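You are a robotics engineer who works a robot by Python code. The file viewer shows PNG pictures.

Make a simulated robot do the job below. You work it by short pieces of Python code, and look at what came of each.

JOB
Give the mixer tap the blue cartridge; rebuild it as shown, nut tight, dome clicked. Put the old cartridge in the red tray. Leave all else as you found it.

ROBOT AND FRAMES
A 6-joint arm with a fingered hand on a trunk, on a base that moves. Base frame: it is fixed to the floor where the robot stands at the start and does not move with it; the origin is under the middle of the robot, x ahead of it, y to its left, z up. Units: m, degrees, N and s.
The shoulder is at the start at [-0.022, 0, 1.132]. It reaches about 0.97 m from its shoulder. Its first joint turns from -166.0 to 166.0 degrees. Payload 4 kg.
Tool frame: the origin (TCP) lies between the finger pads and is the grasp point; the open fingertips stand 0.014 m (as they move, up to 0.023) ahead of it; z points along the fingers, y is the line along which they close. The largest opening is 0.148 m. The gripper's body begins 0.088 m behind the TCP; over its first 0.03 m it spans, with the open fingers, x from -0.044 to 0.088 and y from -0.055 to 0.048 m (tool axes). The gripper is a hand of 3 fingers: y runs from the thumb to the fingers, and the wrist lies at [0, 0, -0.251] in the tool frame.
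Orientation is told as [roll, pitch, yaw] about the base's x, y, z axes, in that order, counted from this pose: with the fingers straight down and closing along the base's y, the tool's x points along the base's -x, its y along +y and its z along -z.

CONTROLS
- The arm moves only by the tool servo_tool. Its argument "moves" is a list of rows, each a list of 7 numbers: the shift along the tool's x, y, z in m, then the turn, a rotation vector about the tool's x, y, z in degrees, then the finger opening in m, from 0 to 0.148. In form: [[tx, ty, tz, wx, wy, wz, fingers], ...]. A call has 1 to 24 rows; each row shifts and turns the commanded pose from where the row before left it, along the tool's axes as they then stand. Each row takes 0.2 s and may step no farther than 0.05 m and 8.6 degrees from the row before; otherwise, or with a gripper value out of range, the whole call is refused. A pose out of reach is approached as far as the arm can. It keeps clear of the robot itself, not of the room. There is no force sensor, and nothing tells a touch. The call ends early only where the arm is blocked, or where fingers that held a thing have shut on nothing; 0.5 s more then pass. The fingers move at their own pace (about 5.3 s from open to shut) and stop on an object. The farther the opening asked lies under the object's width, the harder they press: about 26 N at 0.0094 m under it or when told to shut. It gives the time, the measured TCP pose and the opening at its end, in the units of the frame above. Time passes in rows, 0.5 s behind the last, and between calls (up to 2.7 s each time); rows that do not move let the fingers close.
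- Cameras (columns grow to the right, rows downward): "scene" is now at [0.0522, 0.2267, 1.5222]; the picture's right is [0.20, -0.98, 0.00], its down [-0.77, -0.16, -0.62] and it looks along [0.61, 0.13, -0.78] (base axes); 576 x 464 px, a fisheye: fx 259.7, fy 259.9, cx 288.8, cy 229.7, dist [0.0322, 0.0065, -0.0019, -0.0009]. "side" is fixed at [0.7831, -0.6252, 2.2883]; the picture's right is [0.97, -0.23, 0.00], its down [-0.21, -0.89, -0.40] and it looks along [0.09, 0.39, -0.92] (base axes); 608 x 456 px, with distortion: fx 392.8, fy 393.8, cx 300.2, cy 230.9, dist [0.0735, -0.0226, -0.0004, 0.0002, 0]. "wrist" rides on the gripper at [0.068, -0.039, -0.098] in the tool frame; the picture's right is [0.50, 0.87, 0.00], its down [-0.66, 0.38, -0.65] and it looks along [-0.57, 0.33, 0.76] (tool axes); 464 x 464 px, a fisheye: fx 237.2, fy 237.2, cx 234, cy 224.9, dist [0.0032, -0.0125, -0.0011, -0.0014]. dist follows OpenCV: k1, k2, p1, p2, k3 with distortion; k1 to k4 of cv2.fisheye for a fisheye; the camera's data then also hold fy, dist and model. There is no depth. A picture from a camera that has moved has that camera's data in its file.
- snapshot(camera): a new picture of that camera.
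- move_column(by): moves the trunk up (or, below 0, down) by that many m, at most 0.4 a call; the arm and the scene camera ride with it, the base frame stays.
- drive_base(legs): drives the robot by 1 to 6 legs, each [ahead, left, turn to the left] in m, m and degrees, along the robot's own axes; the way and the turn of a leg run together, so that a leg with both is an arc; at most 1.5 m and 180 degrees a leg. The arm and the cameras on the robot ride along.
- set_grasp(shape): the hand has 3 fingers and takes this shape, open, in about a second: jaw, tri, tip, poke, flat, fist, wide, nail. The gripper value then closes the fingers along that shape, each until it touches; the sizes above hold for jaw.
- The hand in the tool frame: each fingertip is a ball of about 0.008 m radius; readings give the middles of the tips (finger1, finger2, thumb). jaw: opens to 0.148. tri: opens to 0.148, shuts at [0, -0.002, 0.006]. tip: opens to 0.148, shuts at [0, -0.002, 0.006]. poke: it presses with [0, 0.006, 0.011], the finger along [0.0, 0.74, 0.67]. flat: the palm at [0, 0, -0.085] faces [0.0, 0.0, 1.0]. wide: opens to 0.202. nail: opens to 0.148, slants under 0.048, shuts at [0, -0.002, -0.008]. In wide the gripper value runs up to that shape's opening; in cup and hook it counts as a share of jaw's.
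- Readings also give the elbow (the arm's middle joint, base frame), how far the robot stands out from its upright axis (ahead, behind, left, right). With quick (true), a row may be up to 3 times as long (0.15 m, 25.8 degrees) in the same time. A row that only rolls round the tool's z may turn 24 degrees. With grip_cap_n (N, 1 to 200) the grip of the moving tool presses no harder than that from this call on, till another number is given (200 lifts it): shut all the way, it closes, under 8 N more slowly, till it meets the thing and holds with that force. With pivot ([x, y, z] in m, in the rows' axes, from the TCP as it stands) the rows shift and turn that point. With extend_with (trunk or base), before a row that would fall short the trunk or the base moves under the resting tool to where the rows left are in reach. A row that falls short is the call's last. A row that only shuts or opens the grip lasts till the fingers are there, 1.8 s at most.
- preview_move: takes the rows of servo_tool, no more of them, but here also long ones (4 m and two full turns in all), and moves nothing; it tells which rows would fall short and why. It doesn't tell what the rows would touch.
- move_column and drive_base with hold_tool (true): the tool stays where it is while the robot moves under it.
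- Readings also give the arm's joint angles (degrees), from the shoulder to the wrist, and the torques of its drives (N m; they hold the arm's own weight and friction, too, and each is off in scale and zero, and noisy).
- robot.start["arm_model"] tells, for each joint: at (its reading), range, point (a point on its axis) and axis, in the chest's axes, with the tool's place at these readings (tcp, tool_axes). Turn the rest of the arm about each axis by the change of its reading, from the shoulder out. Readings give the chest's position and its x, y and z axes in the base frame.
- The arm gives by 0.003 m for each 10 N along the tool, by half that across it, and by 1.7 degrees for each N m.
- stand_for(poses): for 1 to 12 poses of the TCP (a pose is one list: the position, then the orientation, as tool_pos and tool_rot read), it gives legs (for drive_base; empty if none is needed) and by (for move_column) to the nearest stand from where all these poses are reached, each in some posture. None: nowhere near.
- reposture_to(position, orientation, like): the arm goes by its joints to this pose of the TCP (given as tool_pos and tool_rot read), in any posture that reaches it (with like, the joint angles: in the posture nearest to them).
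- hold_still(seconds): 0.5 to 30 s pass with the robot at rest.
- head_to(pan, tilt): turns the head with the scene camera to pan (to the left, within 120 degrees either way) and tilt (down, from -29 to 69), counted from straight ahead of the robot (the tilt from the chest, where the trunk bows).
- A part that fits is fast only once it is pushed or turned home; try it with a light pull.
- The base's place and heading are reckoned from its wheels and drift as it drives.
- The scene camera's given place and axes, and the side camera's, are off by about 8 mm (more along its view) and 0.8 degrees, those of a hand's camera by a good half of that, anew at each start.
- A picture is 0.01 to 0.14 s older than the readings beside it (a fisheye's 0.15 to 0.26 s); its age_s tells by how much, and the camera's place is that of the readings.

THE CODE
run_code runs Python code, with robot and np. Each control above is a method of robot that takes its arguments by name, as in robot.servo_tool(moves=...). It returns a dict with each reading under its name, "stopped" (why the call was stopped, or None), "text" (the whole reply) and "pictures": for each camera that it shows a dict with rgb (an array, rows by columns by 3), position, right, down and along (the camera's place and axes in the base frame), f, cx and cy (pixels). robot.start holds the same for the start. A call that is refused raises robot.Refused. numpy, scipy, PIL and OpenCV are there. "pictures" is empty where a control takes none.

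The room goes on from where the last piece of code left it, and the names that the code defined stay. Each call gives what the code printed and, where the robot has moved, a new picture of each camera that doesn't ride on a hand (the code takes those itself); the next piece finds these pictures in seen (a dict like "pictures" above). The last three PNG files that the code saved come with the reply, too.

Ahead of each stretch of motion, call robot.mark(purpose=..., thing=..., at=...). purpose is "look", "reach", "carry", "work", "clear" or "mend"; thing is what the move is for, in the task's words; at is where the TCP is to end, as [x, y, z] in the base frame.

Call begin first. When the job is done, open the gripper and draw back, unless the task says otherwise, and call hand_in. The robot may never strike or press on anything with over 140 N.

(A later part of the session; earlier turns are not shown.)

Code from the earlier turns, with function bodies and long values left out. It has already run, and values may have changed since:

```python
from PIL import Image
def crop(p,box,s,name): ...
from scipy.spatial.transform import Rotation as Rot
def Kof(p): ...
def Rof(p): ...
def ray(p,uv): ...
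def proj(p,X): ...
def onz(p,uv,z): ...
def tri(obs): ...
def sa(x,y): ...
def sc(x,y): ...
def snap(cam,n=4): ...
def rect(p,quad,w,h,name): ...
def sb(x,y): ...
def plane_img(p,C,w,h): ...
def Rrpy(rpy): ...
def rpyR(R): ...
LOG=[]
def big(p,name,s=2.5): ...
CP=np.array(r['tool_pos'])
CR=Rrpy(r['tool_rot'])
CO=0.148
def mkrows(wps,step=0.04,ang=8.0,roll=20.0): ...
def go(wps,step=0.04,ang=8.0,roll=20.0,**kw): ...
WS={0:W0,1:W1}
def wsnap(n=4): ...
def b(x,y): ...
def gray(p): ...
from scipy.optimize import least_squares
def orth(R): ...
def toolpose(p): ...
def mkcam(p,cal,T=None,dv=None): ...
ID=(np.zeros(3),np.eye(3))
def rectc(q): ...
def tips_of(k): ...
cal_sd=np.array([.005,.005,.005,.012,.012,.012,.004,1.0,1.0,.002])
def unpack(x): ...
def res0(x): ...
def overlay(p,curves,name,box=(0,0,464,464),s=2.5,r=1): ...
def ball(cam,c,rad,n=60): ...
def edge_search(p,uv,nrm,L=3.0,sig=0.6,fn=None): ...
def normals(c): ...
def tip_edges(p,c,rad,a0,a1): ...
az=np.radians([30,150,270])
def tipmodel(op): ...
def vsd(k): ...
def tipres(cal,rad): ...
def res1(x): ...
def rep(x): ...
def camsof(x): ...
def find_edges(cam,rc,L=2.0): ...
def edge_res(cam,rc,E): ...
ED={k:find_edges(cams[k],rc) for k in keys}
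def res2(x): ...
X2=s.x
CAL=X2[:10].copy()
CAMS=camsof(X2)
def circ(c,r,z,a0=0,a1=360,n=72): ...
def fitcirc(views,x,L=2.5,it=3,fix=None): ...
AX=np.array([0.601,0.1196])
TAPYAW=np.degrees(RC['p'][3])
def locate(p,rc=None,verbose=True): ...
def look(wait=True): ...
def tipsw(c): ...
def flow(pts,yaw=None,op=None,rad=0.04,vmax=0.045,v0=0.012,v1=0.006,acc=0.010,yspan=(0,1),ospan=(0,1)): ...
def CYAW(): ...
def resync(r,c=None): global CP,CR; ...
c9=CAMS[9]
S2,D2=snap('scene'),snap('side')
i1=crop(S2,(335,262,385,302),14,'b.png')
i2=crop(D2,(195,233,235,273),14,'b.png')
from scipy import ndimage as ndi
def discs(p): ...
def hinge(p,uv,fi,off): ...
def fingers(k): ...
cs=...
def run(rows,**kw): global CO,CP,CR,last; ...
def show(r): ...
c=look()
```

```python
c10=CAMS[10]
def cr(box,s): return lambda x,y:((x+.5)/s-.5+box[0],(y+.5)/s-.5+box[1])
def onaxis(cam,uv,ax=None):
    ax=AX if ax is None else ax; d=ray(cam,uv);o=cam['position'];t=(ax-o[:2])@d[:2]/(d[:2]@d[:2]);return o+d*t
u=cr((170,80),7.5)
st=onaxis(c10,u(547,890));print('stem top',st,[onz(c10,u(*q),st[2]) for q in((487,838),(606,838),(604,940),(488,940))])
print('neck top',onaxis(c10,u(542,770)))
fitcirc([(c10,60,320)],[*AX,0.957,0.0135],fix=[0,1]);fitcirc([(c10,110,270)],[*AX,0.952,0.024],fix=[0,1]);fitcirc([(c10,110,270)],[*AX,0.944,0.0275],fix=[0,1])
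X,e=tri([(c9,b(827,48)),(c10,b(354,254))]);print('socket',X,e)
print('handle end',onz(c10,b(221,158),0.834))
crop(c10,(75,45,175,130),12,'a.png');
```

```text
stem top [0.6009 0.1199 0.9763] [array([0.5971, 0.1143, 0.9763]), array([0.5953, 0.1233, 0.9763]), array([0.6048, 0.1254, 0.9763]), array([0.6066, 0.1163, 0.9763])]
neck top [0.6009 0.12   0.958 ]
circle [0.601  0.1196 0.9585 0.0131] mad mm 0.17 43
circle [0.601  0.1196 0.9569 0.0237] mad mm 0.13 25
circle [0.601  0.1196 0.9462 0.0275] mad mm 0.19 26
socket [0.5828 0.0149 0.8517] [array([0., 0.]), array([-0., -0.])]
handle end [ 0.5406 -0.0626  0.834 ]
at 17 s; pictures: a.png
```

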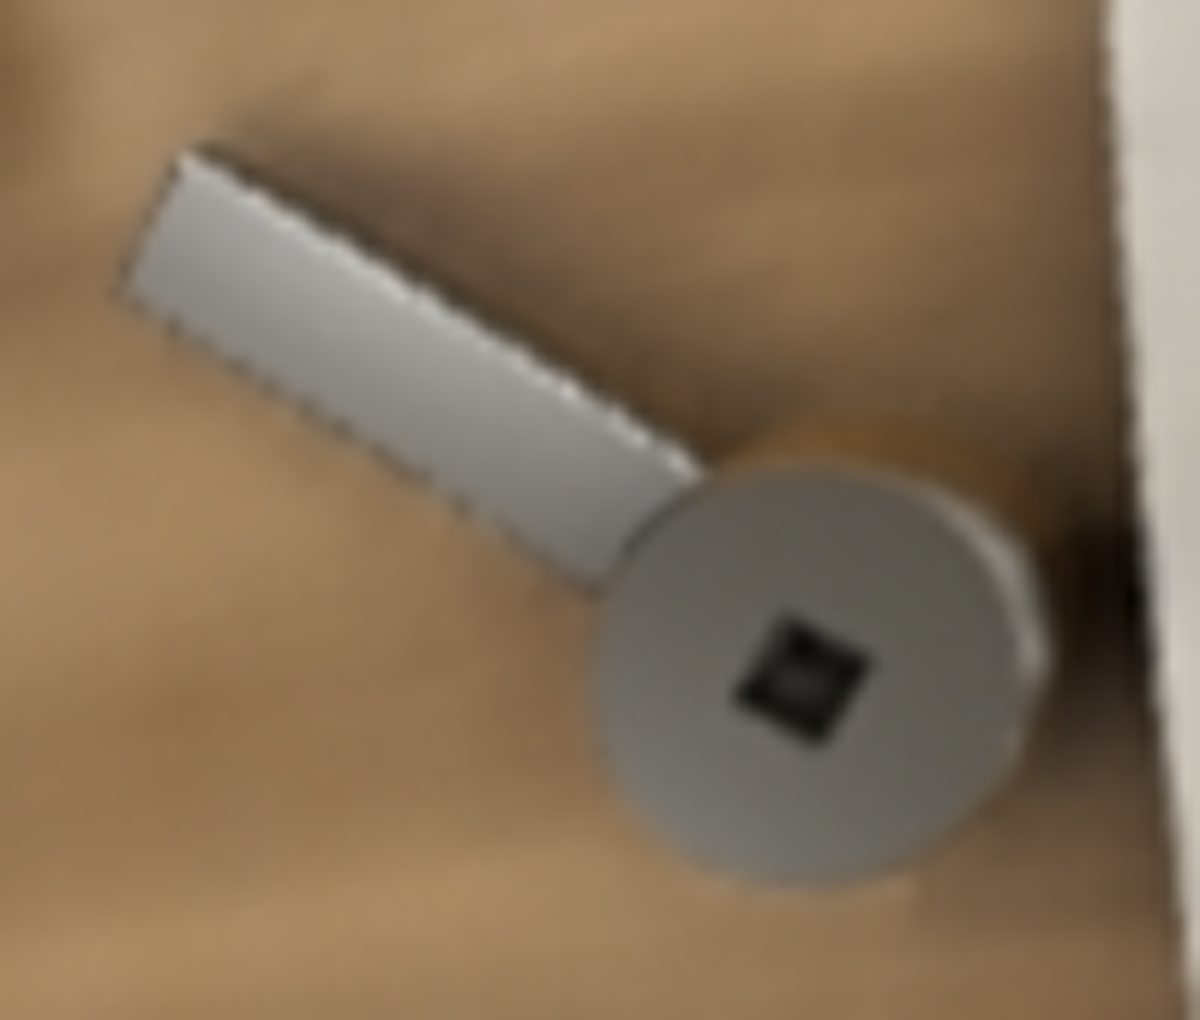

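```python
AX=np.array([0.601,0.1199]); AC=np.array([0.6004,0.1196])
def at(z,xy=None):
    xy=AC if xy is None else xy; return [float(xy[0]),float(xy[1]),float(z)]
go(flow([at(0.9405)],op=0.070)+[(None,None,0.047)])
c=look(); DOME_GRIP=c
overlay(c,[proj(c,circ(AX,r_,z_)) for r_,z_ in ((0.0275,0.9462),(0.0237,0.9569),(0.0131,0.9585))],'a.png',(110,110,370,330),4.5);
```

```text
t 19.5 [0.6006, 0.1187, 0.9409] [0.2, -0.1, -19.0] open 0.0527 tip r [33.2 30.7 33.2] z [5.3 4.9 4.6] q [-24.0, 32.8, 0.0, 93.2, -3.8, 47.3, -44.6] tq [-2.0, -15.85, 0.29, -8.74, 0.0, -0.42, -0.11]
 cmd [0.6004 0.1196 0.9405] [  0.    0.  -18.7] meas-cmd mm [ 0.2 -0.9  0.4]
t 20.0 [0.6006, 0.1187, 0.941] [0.2, -0.1, -19.0] open 0.0525 tip r [33.2 30.7 33.2] z [5.3 4.9 4.6] q [-24.0, 32.8, 0.0, 93.2, -3.8, 47.3, -44.6] tq [-2.26, -15.71, 0.48, -8.63, -0.06, -0.46, -0.15]
 wrist 11 cam in tool [ 0.0678 -0.0389 -0.0966] cam in cmd [ 0.0677 -0.0397 -0.0968]
 seen tool [0.6015 0.1194 0.9389] [  0.19  -0.06 -18.95] minus cmd mm [ 1.11 -0.21 -1.61] | camread-cmd [ 0.  -0.8 -0.7] rms px 0.14 165
at 20 s; pictures: scene, side, a.png
```

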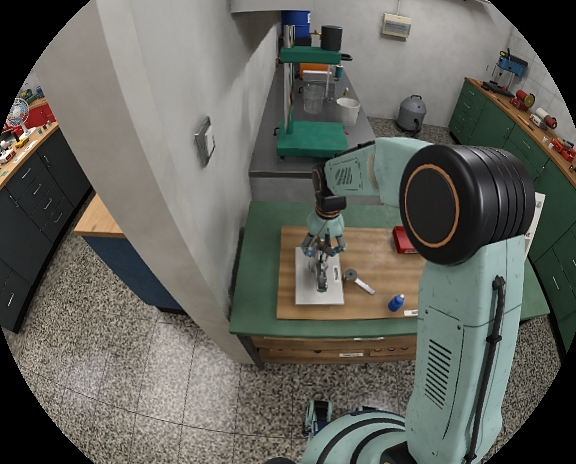

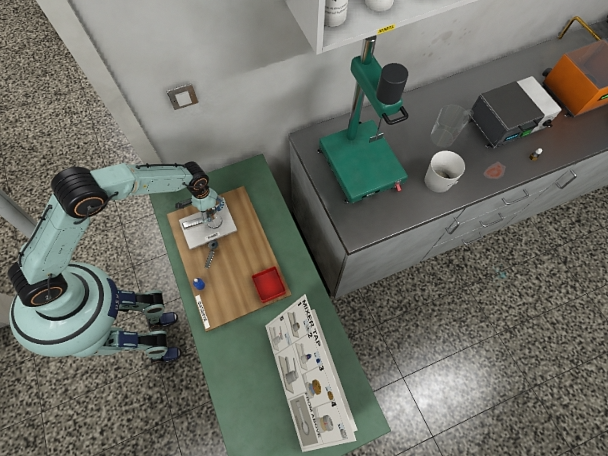

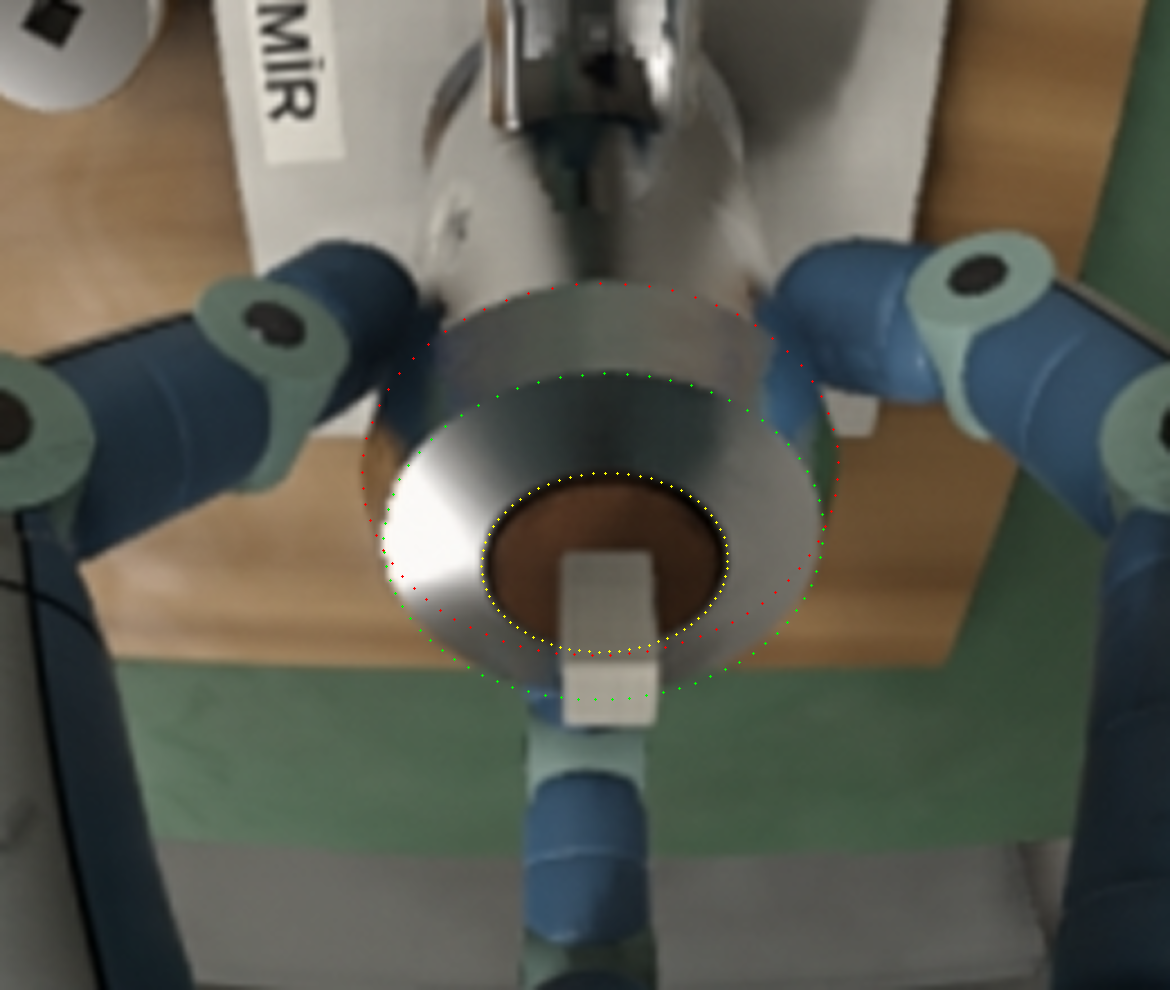

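```python
def held_circle(c,x,a0,a1,L=2.5,fix=(3,)):
    y=fitcirc([(c,a0,a1)],x,L=L,fix=list(fix)); print('   in tool mm',((c['R'].T@(y[:3]-c['t']))*1000).round(2)); return y
held_circle(c,[*AX,0.9569,0.0237],70,310)
robot.mark(purpose='work',thing='dome',at=at(0.9525))
go([(at(0.9525),None,None,0.003)])
c=look()
dz=c['t'][2]-0.9389
overlay(c,[proj(c,circ(AX,r_,z_+dz)) for r_,z_ in ((0.0275,0.9462),(0.0237,0.9569),(0.0131,0.9585))]+[ball(c,t,.009) for t in tipsw(c)[[0,2]]],'a.png',(110,110,370,330),4.5);
```

```text
circle [0.6013 0.1199 0.9559 0.0237] mad mm 0.1 39
   in tool mm [  0.33   0.48 -17.04]
t 21.2 [0.6019, 0.1196, 0.9525] [0.2, -0.2, -19.0] open 0.0522 tip r [33.2 32.3 33.2] z [5.2 4.5 4.6] q [-24.0, 31.8, 0.0, 92.7, -3.8, 48.8, -44.7] tq [-1.72, -14.51, 0.28, -7.16, 0.04, -0.14, -0.09]
 cmd [0.6004 0.1196 0.9525] [  0.    0.  -18.7] meas-cmd mm [1.5 0.  0. ]
t 21.7 [0.6018, 0.1196, 0.9523] [0.2, -0.2, -19.0] open 0.0526 tip r [33.2 32.3 31.1] z [5.2 4.5 4.6] q [-24.0, 31.9, 0.0, 92.7, -3.8, 48.7, -44.7] tq [-2.42, -14.62, 0.53, -7.46, 0.01, -0.14, -0.09]
 wrist 12 cam in tool [ 0.0674 -0.0392 -0.0968] cam in cmd [ 0.0666 -0.0387 -0.0962]
 seen tool [0.6022 0.1197 0.9504] [  0.15  -0.09 -18.89] minus cmd mm [ 1.85  0.13 -2.12] | camread-cmd [ 1.5  0.1 -1.2] rms px 0.14 162
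at 22 s; pictures: scene, side, a.png
```

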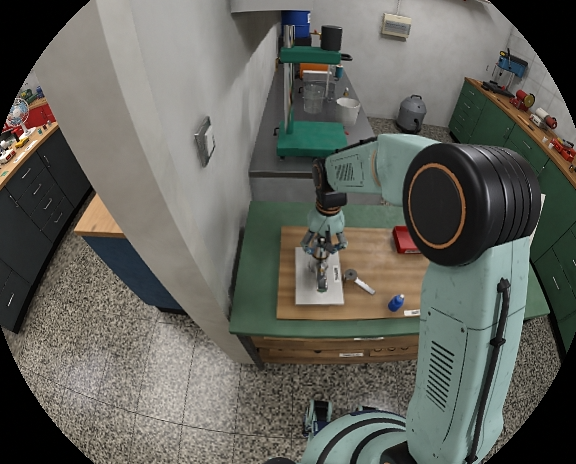

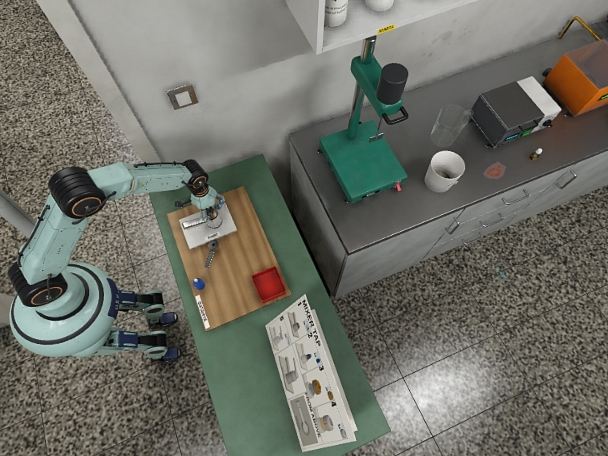

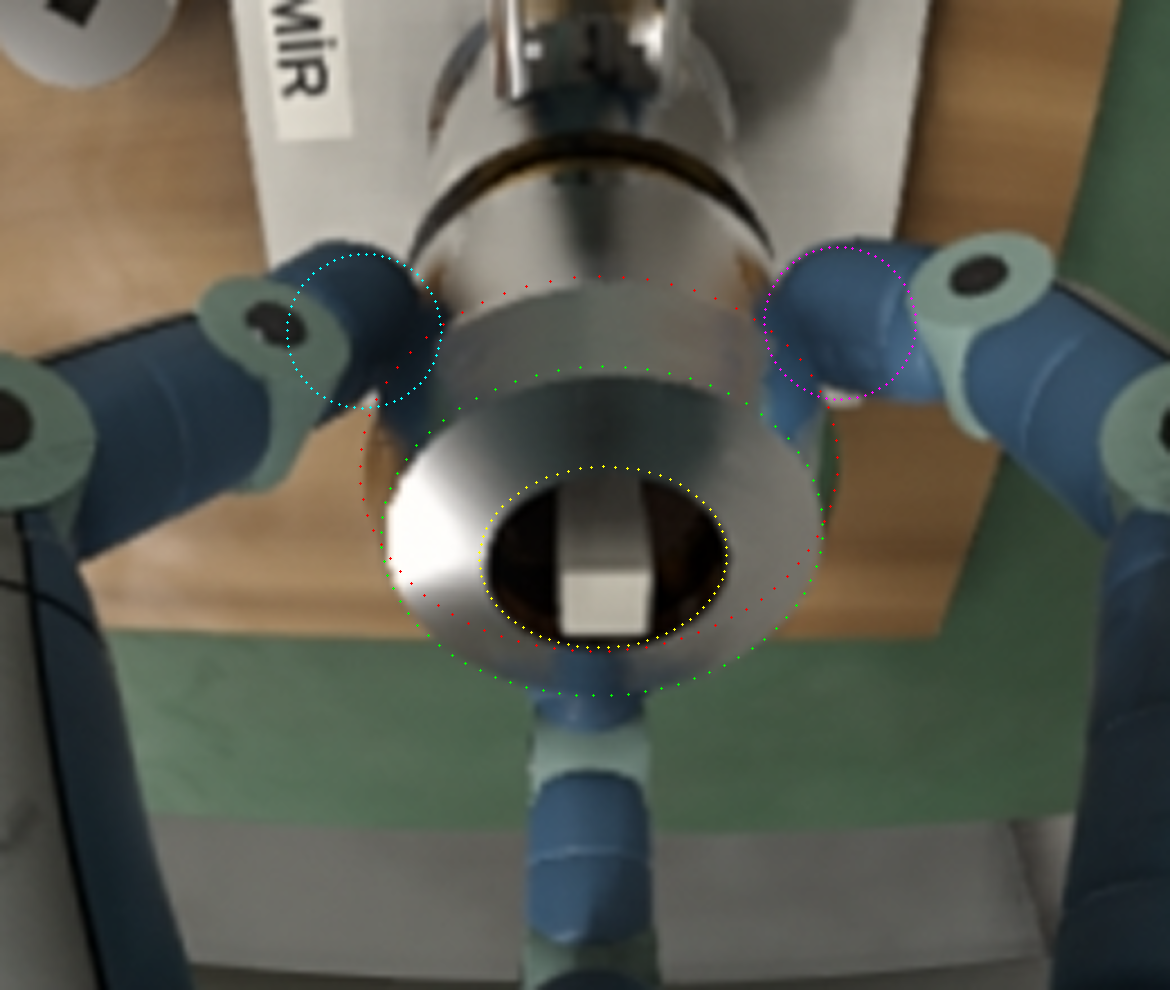

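```python
u=cr((110,110),4.5); e=np.array([np.cos(np.radians(TAPYAW)),np.sin(np.radians(TAPYAW))])
print('body top',onaxis(c,u(590,132),AX-0.0275*e),'dome bottom',onaxis(c,u(592,167),AX-0.027*e))
held_circle(c,[*AX,0.9569+dz,0.0237],70,310)
robot.mark(purpose='carry',thing='dome',at=[0.715,-0.04,0.853])
go(flow([[0.5995,0.1196,0.995]],vmax=0.012,v0=0.004,acc=0.004))
c=look(); dz=c['t'][2]-0.9389
y=held_circle(c,[*c['t'][:2],0.9569+dz,0.0237],70,310)
overlay(c,[proj(c,circ(y[:2],r_,z_+y[2]-0.9569)) for r_,z_ in ((0.0275,0.9462),(0.0237,0.9569),(0.0131,0.9585),(0.0275,0.915))],'a.png',(110,90,370,310),4.5);
```

```text
body top [0.5742 0.114  0.9162] dome bottom [0.5747 0.1141 0.9275]
circle [0.6026 0.1206 0.9672 0.0237] mad mm 0.11 38
   in tool mm [ -0.04   1.   -16.79]
t 23.2 [0.601, 0.1186, 0.9946] [0.2, -0.2, -19.0] open 0.0526 tip r [33.2 32.3 31.1] z [5.2 4.5 4.6] q [-24.4, 28.1, 0.0, 91.3, -3.6, 53.9, -44.7] tq [-2.42, -14.47, 0.13, -8.41, 0.01, 0.09, -0.11]
 cmd [0.5995 0.1196 0.995 ] [  0.    0.  -18.7] meas-cmd mm [ 1.5 -1.  -0.4]
t 23.7 [0.6011, 0.1186, 0.9947] [0.2, -0.2, -19.0] open 0.0526 tip r [33.2 32.3 31.1] z [5.2 4.5 4.6] q [-24.4, 28.1, 0.0, 91.3, -3.6, 53.9, -44.7] tq [-2.21, -13.99, 0.85, -7.51, 0.04, 0.01, -0.11]
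 wrist 13 cam in tool [ 0.0685 -0.0389 -0.0979] cam in cmd [ 0.0672 -0.0393 -0.0972]
 seen tool [0.6008 0.1197 0.994 ] [  0.23  -0.06 -18.86] minus cmd mm [ 1.25  0.1  -0.98] | camread-cmd [ 0.6 -0.3 -0.3] rms px 0.13 211
circle [0.6013 0.1208 1.0108 0.0237] mad mm 0.15 36
   in tool mm [ -0.22   1.28 -16.81]
at 24 s; pictures: scene, side, a.png
```

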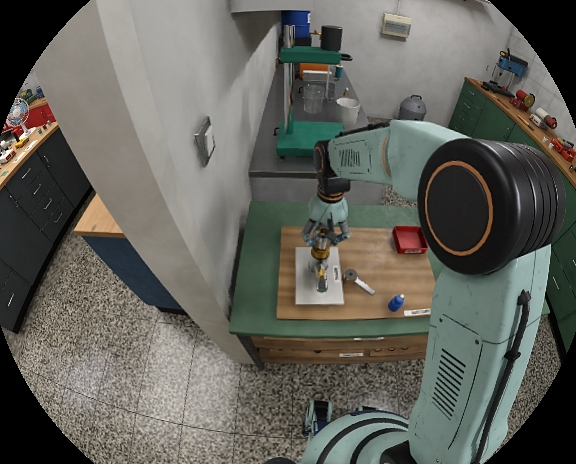

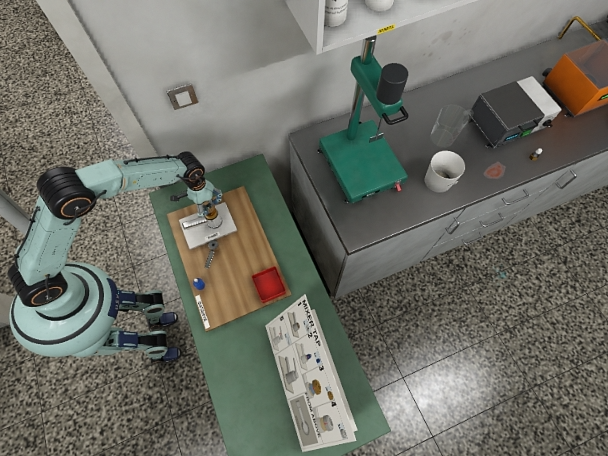

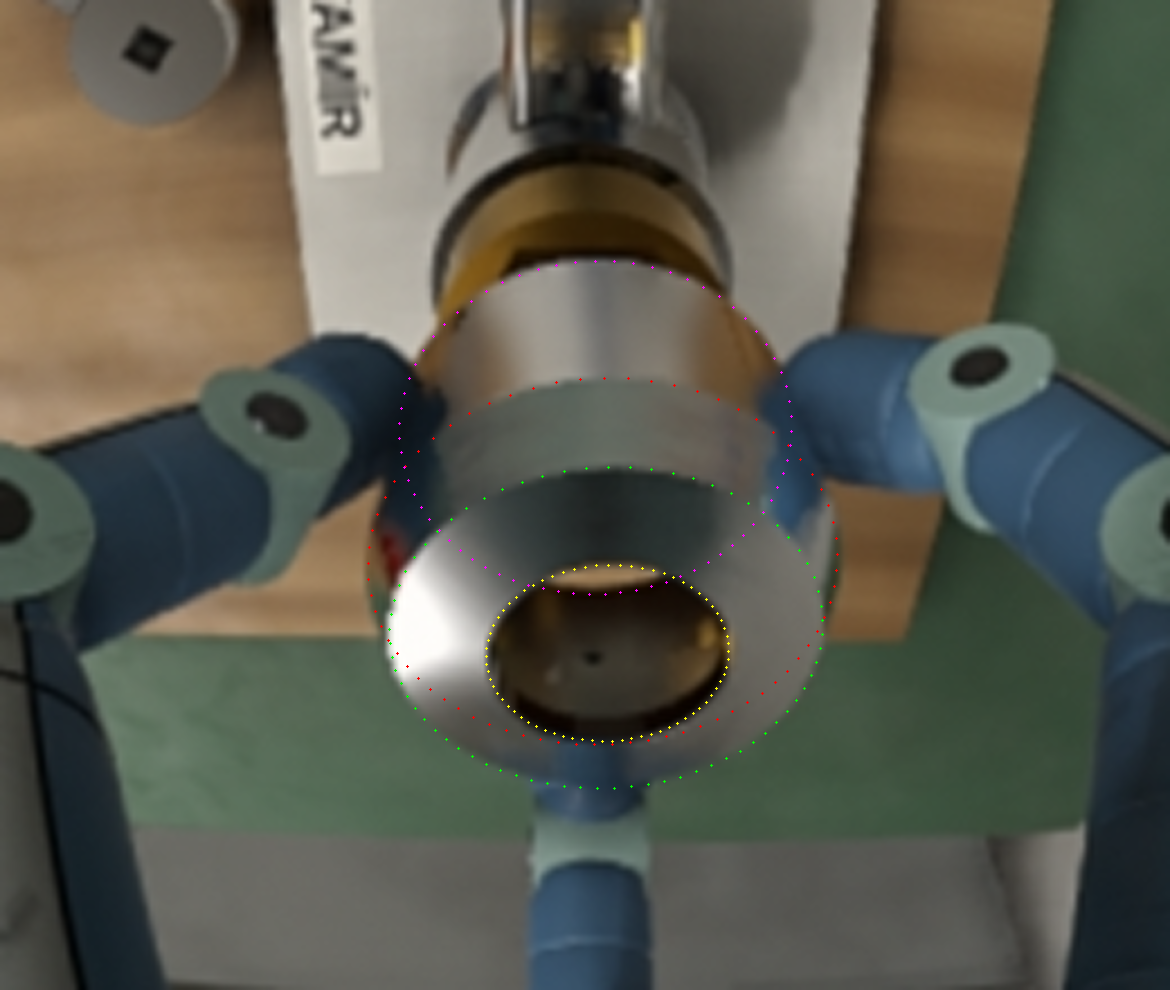

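```python
DXY=[0.722,-0.03]
robot.mark(purpose='carry',thing='dome',at=at(0.85,DXY))
r=go(flow([[0.5995,0.1196,1.035],at(1.0,DXY),at(0.853,DXY)],rad=[0.018,0.08],vmax=0.03,v0=0.005,v1=0.004,acc=0.005))
c=look(); dz=c['t'][2]-0.9389
y=held_circle(c,[*c['t'][:2],0.9559+dz,0.0237],70,310)
overlay(c,[proj(c,circ(y[:2],r_,z_+y[2]-0.9569)) for r_,z_ in ((0.0275,0.9462),(0.0237,0.9569),(0.0131,0.9585),(0.0275,0.915))],'a.png');
```

```text
t 27.8 [0.7225, -0.0307, 0.8536] [0.2, -0.2, -19.0] open 0.0516 tip r [33.2 32.3 31.1] z [5.2 4.5 4.6] q [-6.3, 50.9, 0.0, 72.1, -0.8, 49.7, -64.2] tq [-1.58, -17.98, 0.28, -6.59, 0.01, 0.03, -0.11]
 cmd [ 0.722 -0.03   0.853] [  0.    0.  -18.7] meas-cmd mm [ 0.5 -0.7  0.6]
t 28.3 [0.7225, -0.0307, 0.8537] [0.2, -0.2, -19.0] open 0.0517 tip r [33.2 32.3 33.3] z [5.2 4.5 5. ] q [-6.3, 50.9, 0.0, 72.1, -0.8, 49.7, -64.2] tq [-1.05, -17.81, 0.34, -6.76, 0.05, 0.06, -0.06]
 wrist 14 cam in tool [ 0.0689 -0.0388 -0.0965] cam in cmd [ 0.0687 -0.0393 -0.0968]
 seen tool [ 0.7227 -0.03    0.8511] [  0.07  -0.01 -19.06] minus cmd mm [ 0.74  0.05 -1.85] | camread-cmd [-0.6 -0.1 -0.6] rms px 0.13 60
circle [ 0.7241 -0.029   0.8677  0.0237] mad mm 0.13 40
   in tool mm [ -0.97   1.31 -16.59]
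at 28 s; pictures: scene, side, a.png
```

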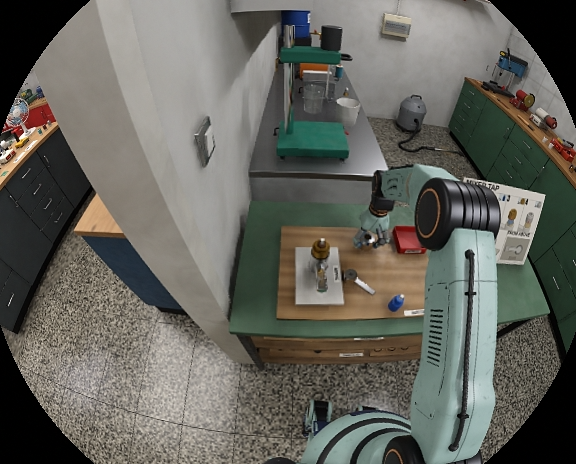

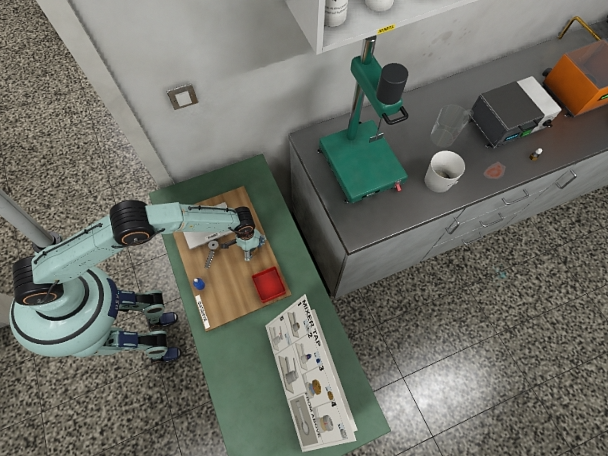

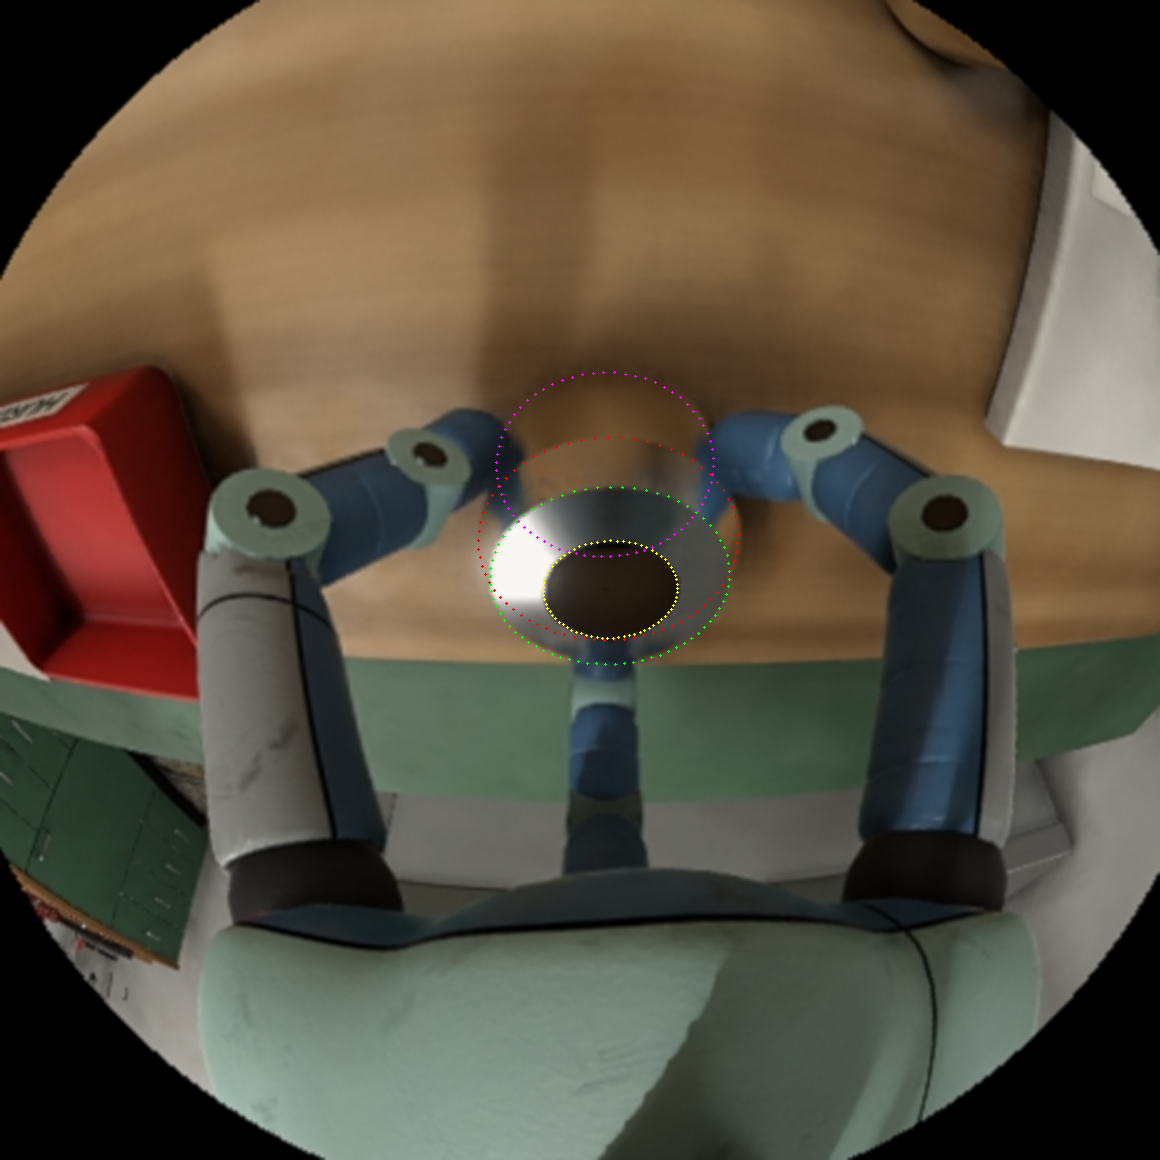

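```python
r=go([(at(0.8495,DXY),None,None,0.002)])
```

```text
t 28.8 [0.7217, -0.0304, 0.8526] [0.2, -0.3, -19.0] open 0.052 tip r [33.2 32.3 31.8] z [5.2 4.5 5.2] q [-6.3, 51.0, 0.0, 72.1, -0.9, 49.4, -64.1] tq [-1.31, -15.76, 0.08, -5.64, 0.04, -0.14, -0.08]
 cmd [ 0.722  -0.03    0.8495] [  0.    0.  -18.7] meas-cmd mm [-0.3 -0.4  3.1]
at 29 s; pictures: scene, side
```

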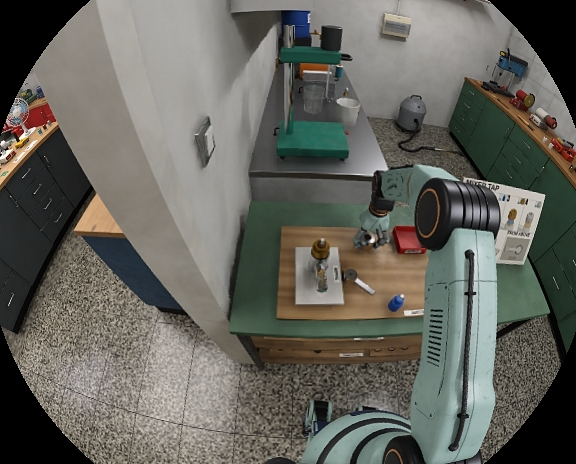

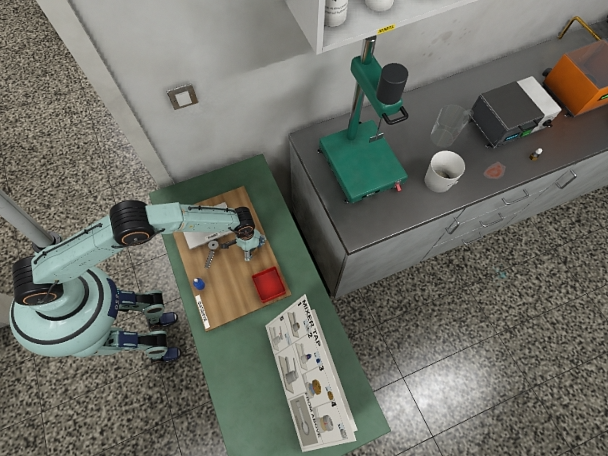

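```python
robot.mark(purpose='clear',thing='dome',at=at(0.90,DXY))
go([(None,None,0.068),(at(0.856,DXY),None,0.068),(at(0.87,DXY),None,0.068),(at(0.895,DXY),None,0.068)])
robot.mark(purpose='reach',thing='nut',at=at(0.95))
w=flow([at(1.02,[0.70,0.0]),at(1.02),at(0.985)],yaw=-198.7,rad=[0.07,0.02],v0=0.015,v1=0.008)
print(len(w),robot.preview_move(moves=mkrows(w)[:24])['text'])
go(w)
c=look(); big(c,'b.png'); crop(c,(170,100,310,240),8,'a.png');
```

```text
t 30.7 [0.7225, -0.0301, 0.8951] [0.2, -0.2, -19.0] open 0.0668 tip r [42.8 42.3 41.4] z [6.  5.8 5.8] q [-6.4, 47.1, 0.0, 72.1, -0.8, 53.4, -64.2] tq [-1.28, -17.13, 0.43, -7.59, 0.01, 0.14, -0.07]
 cmd [ 0.722 -0.03   0.895] [  0.    0.  -18.7] meas-cmd mm [ 0.5 -0.1  0.1]
23 every row is in reach
fingertips at the last pose, as now bent (base frame): [[0.629, 0.088, 0.979], [0.56, 0.111, 0.979], [0.614, 0.158, 0.979]]
t 35.7 [0.6008, 0.1196, 0.9855] [-0.1, -0.2, 161.4] open 0.0668 tip r [42.8 42.3 41.4] z [6.  5.8 5.8] q [-24.2, 29.1, 0.0, 91.2, -3.5, 53.2, 134.8] tq [-2.22, -14.89, 0.36, -7.45, -0.05, -0.2, -0.09]
 cmd [0.6004 0.1196 0.985 ] [  0.    0.  161.3] meas-cmd mm [ 0.4 -0.   0.5]
t 36.2 [0.6008, 0.1196, 0.9855] [-0.1, -0.2, 161.4] open 0.0668 tip r [42.8 42.3 41.4] z [6.  5.8 5.8] q [-24.2, 29.1, 0.0, 91.2, -3.5, 53.2, 134.9] tq [-2.07, -13.98, 0.55, -7.66, 0.0, 0.04, -0.16]
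 wrist 15 cam in tool [ 0.0694 -0.0383 -0.0971] cam in cmd [ 0.0701 -0.0384 -0.0974]
 seen tool [0.6031 0.1203 0.9839] [ -0.09   0.05 161.32] minus cmd mm [ 2.66  0.71 -1.1 ] | camread-cmd [ 1.8 -1.5 -0.1] rms px 0.22 264
at 36 s; pictures: scene, side, b.png, a.png
```

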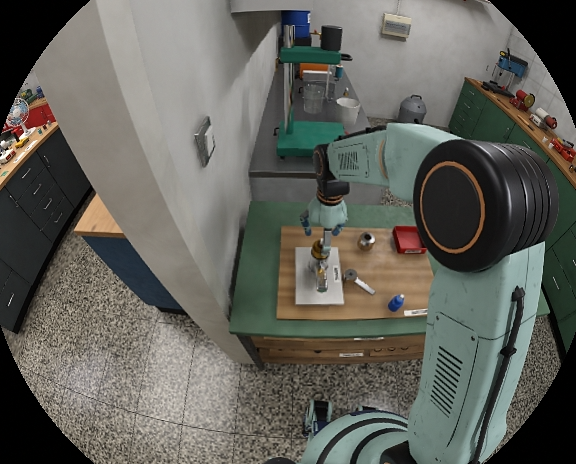

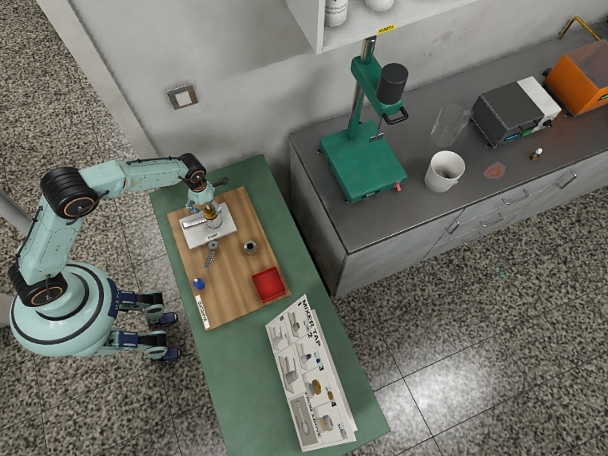

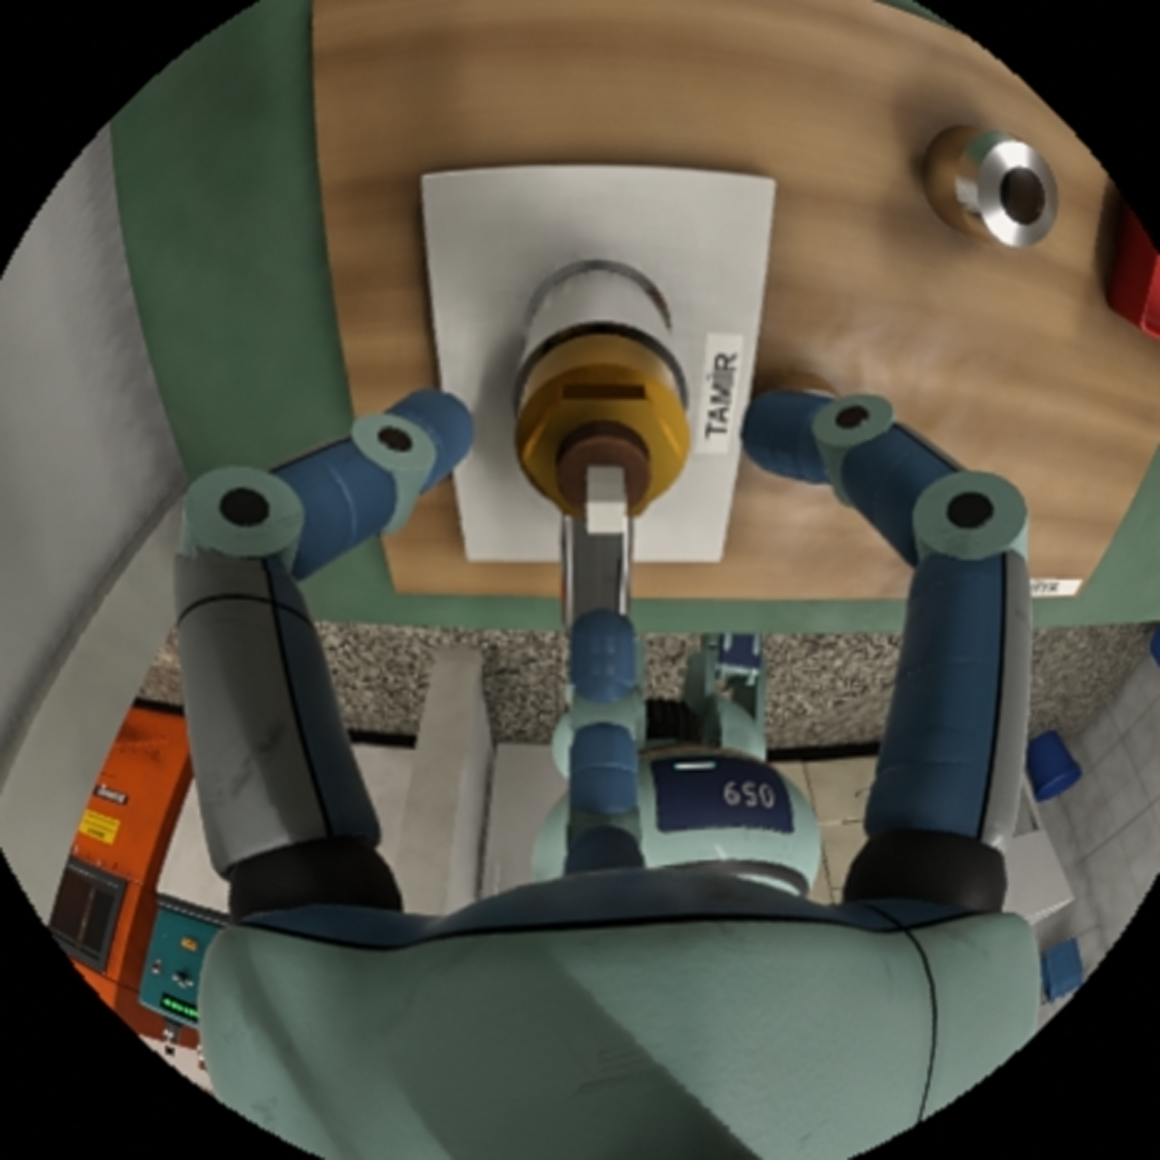

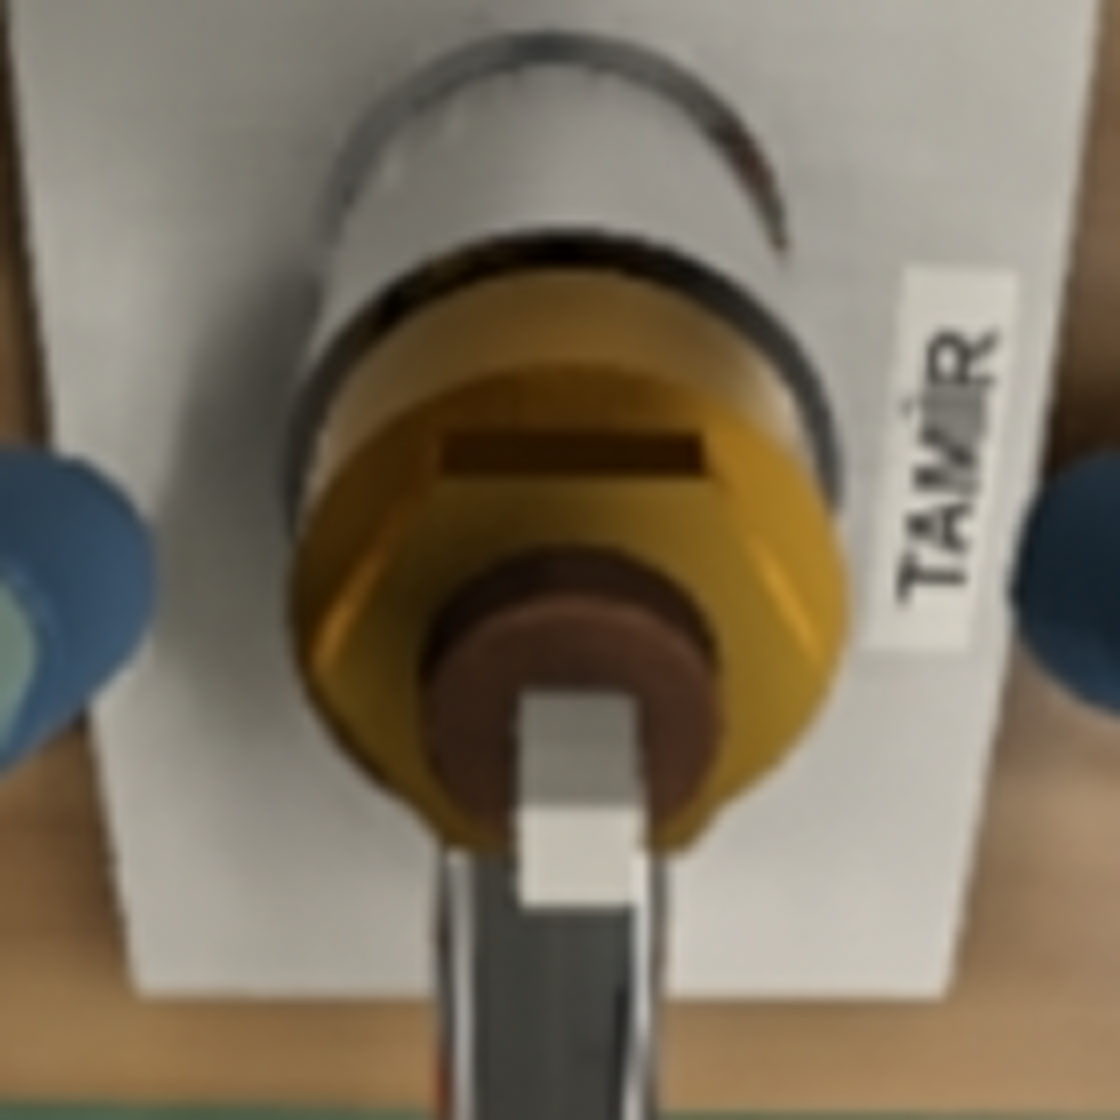

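```python
toolpose0=toolpose
def toolpose(p):
    t,R=toolpose0(p)
    if 'read' in p:
        if '_T' not in p: p['_T']=((t+np.array(p['read']['tool_pos']))/2,Rot.from_matrix([R,Rrpy(p['read']['tool_rot'])]).mean().as_matrix())
        return p['_T']
    return t,R
keys=list(WS)
for k in keys:
    if k not in ED: ED[k]=CAMS[k]['E']
def vsd(k): 
    if k==0: return np.array([.005,.005,.001,.002,.002,.006])
    if k in (2,3,4): return np.array([.003]*3+[.005]*3)
    return np.array([.0007]*3+[.0015]*3)
def res3(x):
    cal,rc,dv=unpack(x[:-2]); cams=camsof(x); rad=x[-1]
    o=[cal/cal_sd,[(rad-.008)/.0005,x[-2]/.1]]+[dv[k]/vsd(k) for k in keys]
    for k in keys: o.append(edge_res(cams[k],rc,ED[k])/0.8)
    o.append(tipres(cal,rad))
    return np.concatenate(o)
x0=np.r_[X2[:22],np.zeros(6*len(keys)),X2[-2:]]
s=least_squares(res3,x0,x_scale='jac',max_nfev=10);X3=s.x;rep(X3);print(np.sqrt(np.mean(s.fun**2)),np.sqrt(np.mean(tipres(X3[:10],X3[-1])**2)))
CAL=X3[:10].copy(); RC=unpack(X3[:-2])[1]
for k in keys:
    if k>=5: print(k,end=''); CAMS[k]=locate(WS[k])
    else: CAMS[k]=camsof(X3)[k]
c=CAMS[15]; c10=CAMS[10]; c9=CAMS[9]
u=cr((170,100),8);u10=cr((170,80),7.5)
print('stem',tri([(c,u(581,856)),(c10,u10(547,890)),(CAMS[11],cr((110,110),4.5)(611,692))]))
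fitcirc([(c,-80,100),(CAMS[13],110,270)],[*AX,0.916,0.0275],L=1.5)
fitcirc([(c,-110,130)],[*AX,0.942,0.024],L=2,fix=[0,1])
for z in(0.948,0.950,0.952):
    Q=np.array([onz(c,u(*q),z) for q in((441,477),(707,475),(830,690),(312,692),(688,855))]);print(z,np.linalg.norm(Q[:,:2]-AX,axis=1),np.degrees(np.arctan2(Q[:,1]-AX[1],Q[:,0]-AX[0])))
```

```text
cal [-0.002  -0.0039 -0.0041 -0.0009  0.0025 -0.0025  0.0006  0.2971  0.2515
  0.0006] [-0.0509  0.1436 -0.1446] lag,rad [0.0168 0.009 ]
{'b': array([ 0.624 , -0.0181,  0.8283,  0.1816,  0.3387,  0.5194]), 'p': array([0.5705, 0.113 , 0.8419, 0.1984, 0.1998, 0.14  ])}
0 [2.77 0.38 1.18] [ 0.01 -0.01  0.15]
1 [-0.51  1.14  0.52] [ 0.12 -0.01  0.03]
2 [ 1.39  1.08 -1.37] [-0.39  0.11 -0.09]
3 [ 0.46  1.54 -0.71] [-0.13 -0.06  0.05]
4 [-1.36 -4.42  0.46] [-0.08  0.09  0.11]
5 [-0.22 -0.05  1.06] [-0.    0.02 -0.02]
6 [-0.38 -0.31 -0.41] [-0.03  0.02 -0.  ]
7 [-0.33 -0.23 -0.25] [-0.04  0.01  0.01]
8 [ 0.31 -0.44  0.06] [ 0.01  0.   -0.01]
9 [ 0.9  -0.6  -0.74] [ 0.02 -0.05  0.03]
10 [ 0.77  0.5  -0.08] [ 0.01 -0.06  0.02]
11 [ 0.25 -0.03 -0.07] [-0.01 -0.03  0.03]
12 [-0.41 -0.62 -0.08] [-0.04  0.01  0.02]
13 [-0.65  0.16  0.32] [0.01 0.02 0.02]
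14 [ 0.07  0.03 -0.46] [-0.02  0.02 -0.  ]
15 [ 0.11  0.55 -0.37] [ 0.01 -0.06 -0.06]
0.22991435101737825 0.2912748297209633
5 seen tool [0.597  0.1214 1.0255] [  0.17  -0.08 -18.94] minus cmd mm [0.05 0.41 0.5 ] | camread-cmd [ 0.2  0.5 -0.7] rms px 0.16 264
6 seen tool [0.5996 0.1189 0.9754] [  0.17  -0.12 -18.91] minus cmd mm [-0.67  0.07  0.42] | camread-cmd [-0.3  0.3  0.8] rms px 0.14 196
7 seen tool [0.5997 0.119  0.9751] [  0.16  -0.15 -18.92] minus cmd mm [-0.65  0.18  0.07] | camread-cmd [-0.3  0.3  0.3] rms px 0.14 203
8 seen tool [0.5999 0.1189 0.987 ] [  0.18  -0.08 -18.9 ] minus cmd mm [-0.38  0.08  0.01] | camread-cmd [-0.8  0.6 -0.1] rms px 0.13 210
9 seen tool [ 0.7126 -0.0309  0.9496] [  0.24  -0.18 -18.81] minus cmd mm [-2.45  4.08 99.56] | camread-cmd [ -3.5   4.6 100.4] rms px 0.11 135
10 seen tool [0.6001 0.1184 0.9903] [  0.2   -0.12 -18.9 ] minus cmd mm [-0.19 -0.4   0.31] | camread-cmd [-0.9 -0.9  0.4] rms px 0.15 247
11 seen tool [0.6007 0.1187 0.9403] [  0.18  -0.1  -18.98] minus cmd mm [ 0.31 -0.88 -0.19] | camread-cmd [ 0.1 -0.8 -0.1] rms px 0.13 165
12 seen tool [0.6014 0.119  0.9517] [  0.17  -0.15 -18.93] minus cmd mm [ 0.97 -0.6  -0.75] | camread-cmd [ 1.4  0.  -0.7] rms px 0.14 164
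13 seen tool [0.5999 0.119  0.9951] [  0.22  -0.11 -18.9 ] minus cmd mm [ 0.36 -0.56  0.07] | camread-cmd [ 1.1 -0.7 -0.3] rms px 0.12 211
14 seen tool [ 0.7223 -0.0309  0.8524] [  0.13  -0.15 -19.02] minus cmd mm [ 0.27 -0.94 -0.57] | camread-cmd [-0.  -0.4  0.1] rms px 0.14 76
15 seen tool [0.6014 0.1194 0.985 ] [ -0.11  -0.   161.32] minus cmd mm [ 1.01 -0.23 -0.04] | camread-cmd [ 1.1 -0.8  0.2] rms px 0.18 264
stem (array([0.5996, 0.1189, 0.9777]), [array([-0.7, -0.1]), array([-0.3, -0.5]), array([-0.5,  0.7])])
circle [0.5996 0.1189 0.9186 0.0272] mad mm 0.09 56
circle [0.601  0.1199 0.9424 0.0243] mad mm 0.37 14
0.948 [0.0171 0.0185 0.024  0.0219 0.0263] [  45.6672  -27.2005  -92.0434  117.4799 -141.3496]
0.95 [0.0178 0.0191 0.0234 0.0214 0.0249] [  43.7444  -24.9656  -89.3637  114.5202 -140.2541]
0.952 [0.0186 0.0198 0.0228 0.0209 0.0235] [  41.9746  -22.8702  -86.5415  111.4118 -139.0279]
at 36 s; pictures: none, as the robot has not moved
```

```python
AX=np.array([0.5996,0.1189]); TAPYAW=np.degrees(RC['p'][3]); ZB=RC['b'][2]
for z in(0.950,0.952,0.954):
    Q=np.array([onz(c,u(*q),z) for q in((441,477),(707,475),(830,690),(312,692),(688,855))]);print(z,np.linalg.norm(Q[:,:2]-AX,axis=1),np.degrees(np.arctan2(Q[:,1]-AX[1],Q[:,0]-AX[0])))
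for z in(0.940,0.942,0.944):
    Q=np.array([onz(c,u(*q),z) for q in((443,433),(702,432),(572,364),(291,600),(851,600))]);print(z,np.linalg.norm(Q[:,:2]-AX,axis=1))
def hexa(c0,r,z,a,n=6):
    t=np.radians(a+np.arange(n+1)*360/n); V=np.c_[c0[0]+r*np.cos(t),c0[1]+r*np.sin(t),np.full(n+1,z)]
    return np.concatenate([V[i]+(V[i+1]-V[i])*np.linspace(0,1,12)[:,None] for i in range(n)])
def nutcurves(c,dz=0,a=0,c0=None):
    c0=AX if c0 is None else c0
    return [proj(c,hexa(c0,.0215,.953+dz,TAPYAW+30+a)),proj(c,hexa(c0,.0215,.943+dz,TAPYAW+30+a)),proj(c,circ(c0,.0245,.943+dz)),proj(c,circ(c0,.0245,.919+dz)),proj(c,circ(AX,.0272,.9186))]
overlay(c,nutcurves(c),'a.png',(190,115,290,225),10);
y=fitcirc([(c,0,360)],[*onz(c,b(1018,193),0.868),0.0235],fix=[3]);DOME_POS=y
```

```text
0.95 [0.0195 0.02   0.0224 0.0218 0.0232] [  43.0237  -20.6819  -85.755   110.0722 -139.9418]
0.952 [0.0203 0.0207 0.0219 0.0214 0.0218] [  41.4296  -18.816   -82.7271  106.9343 -138.599 ]
0.954 [0.021  0.0214 0.0215 0.021  0.0204] [  39.9508  -17.0704  -79.5662  103.6857 -137.0737]
0.94 [0.0192 0.0198 0.0223 0.0241 0.0252]
0.942 [0.0199 0.0204 0.0231 0.0239 0.0248]
0.944 [0.0206 0.021  0.0239 0.0237 0.0245]
circle [ 0.7213 -0.0298  0.8699  0.0235] mad mm 0.13 59
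at 36 s; pictures: a.png
```

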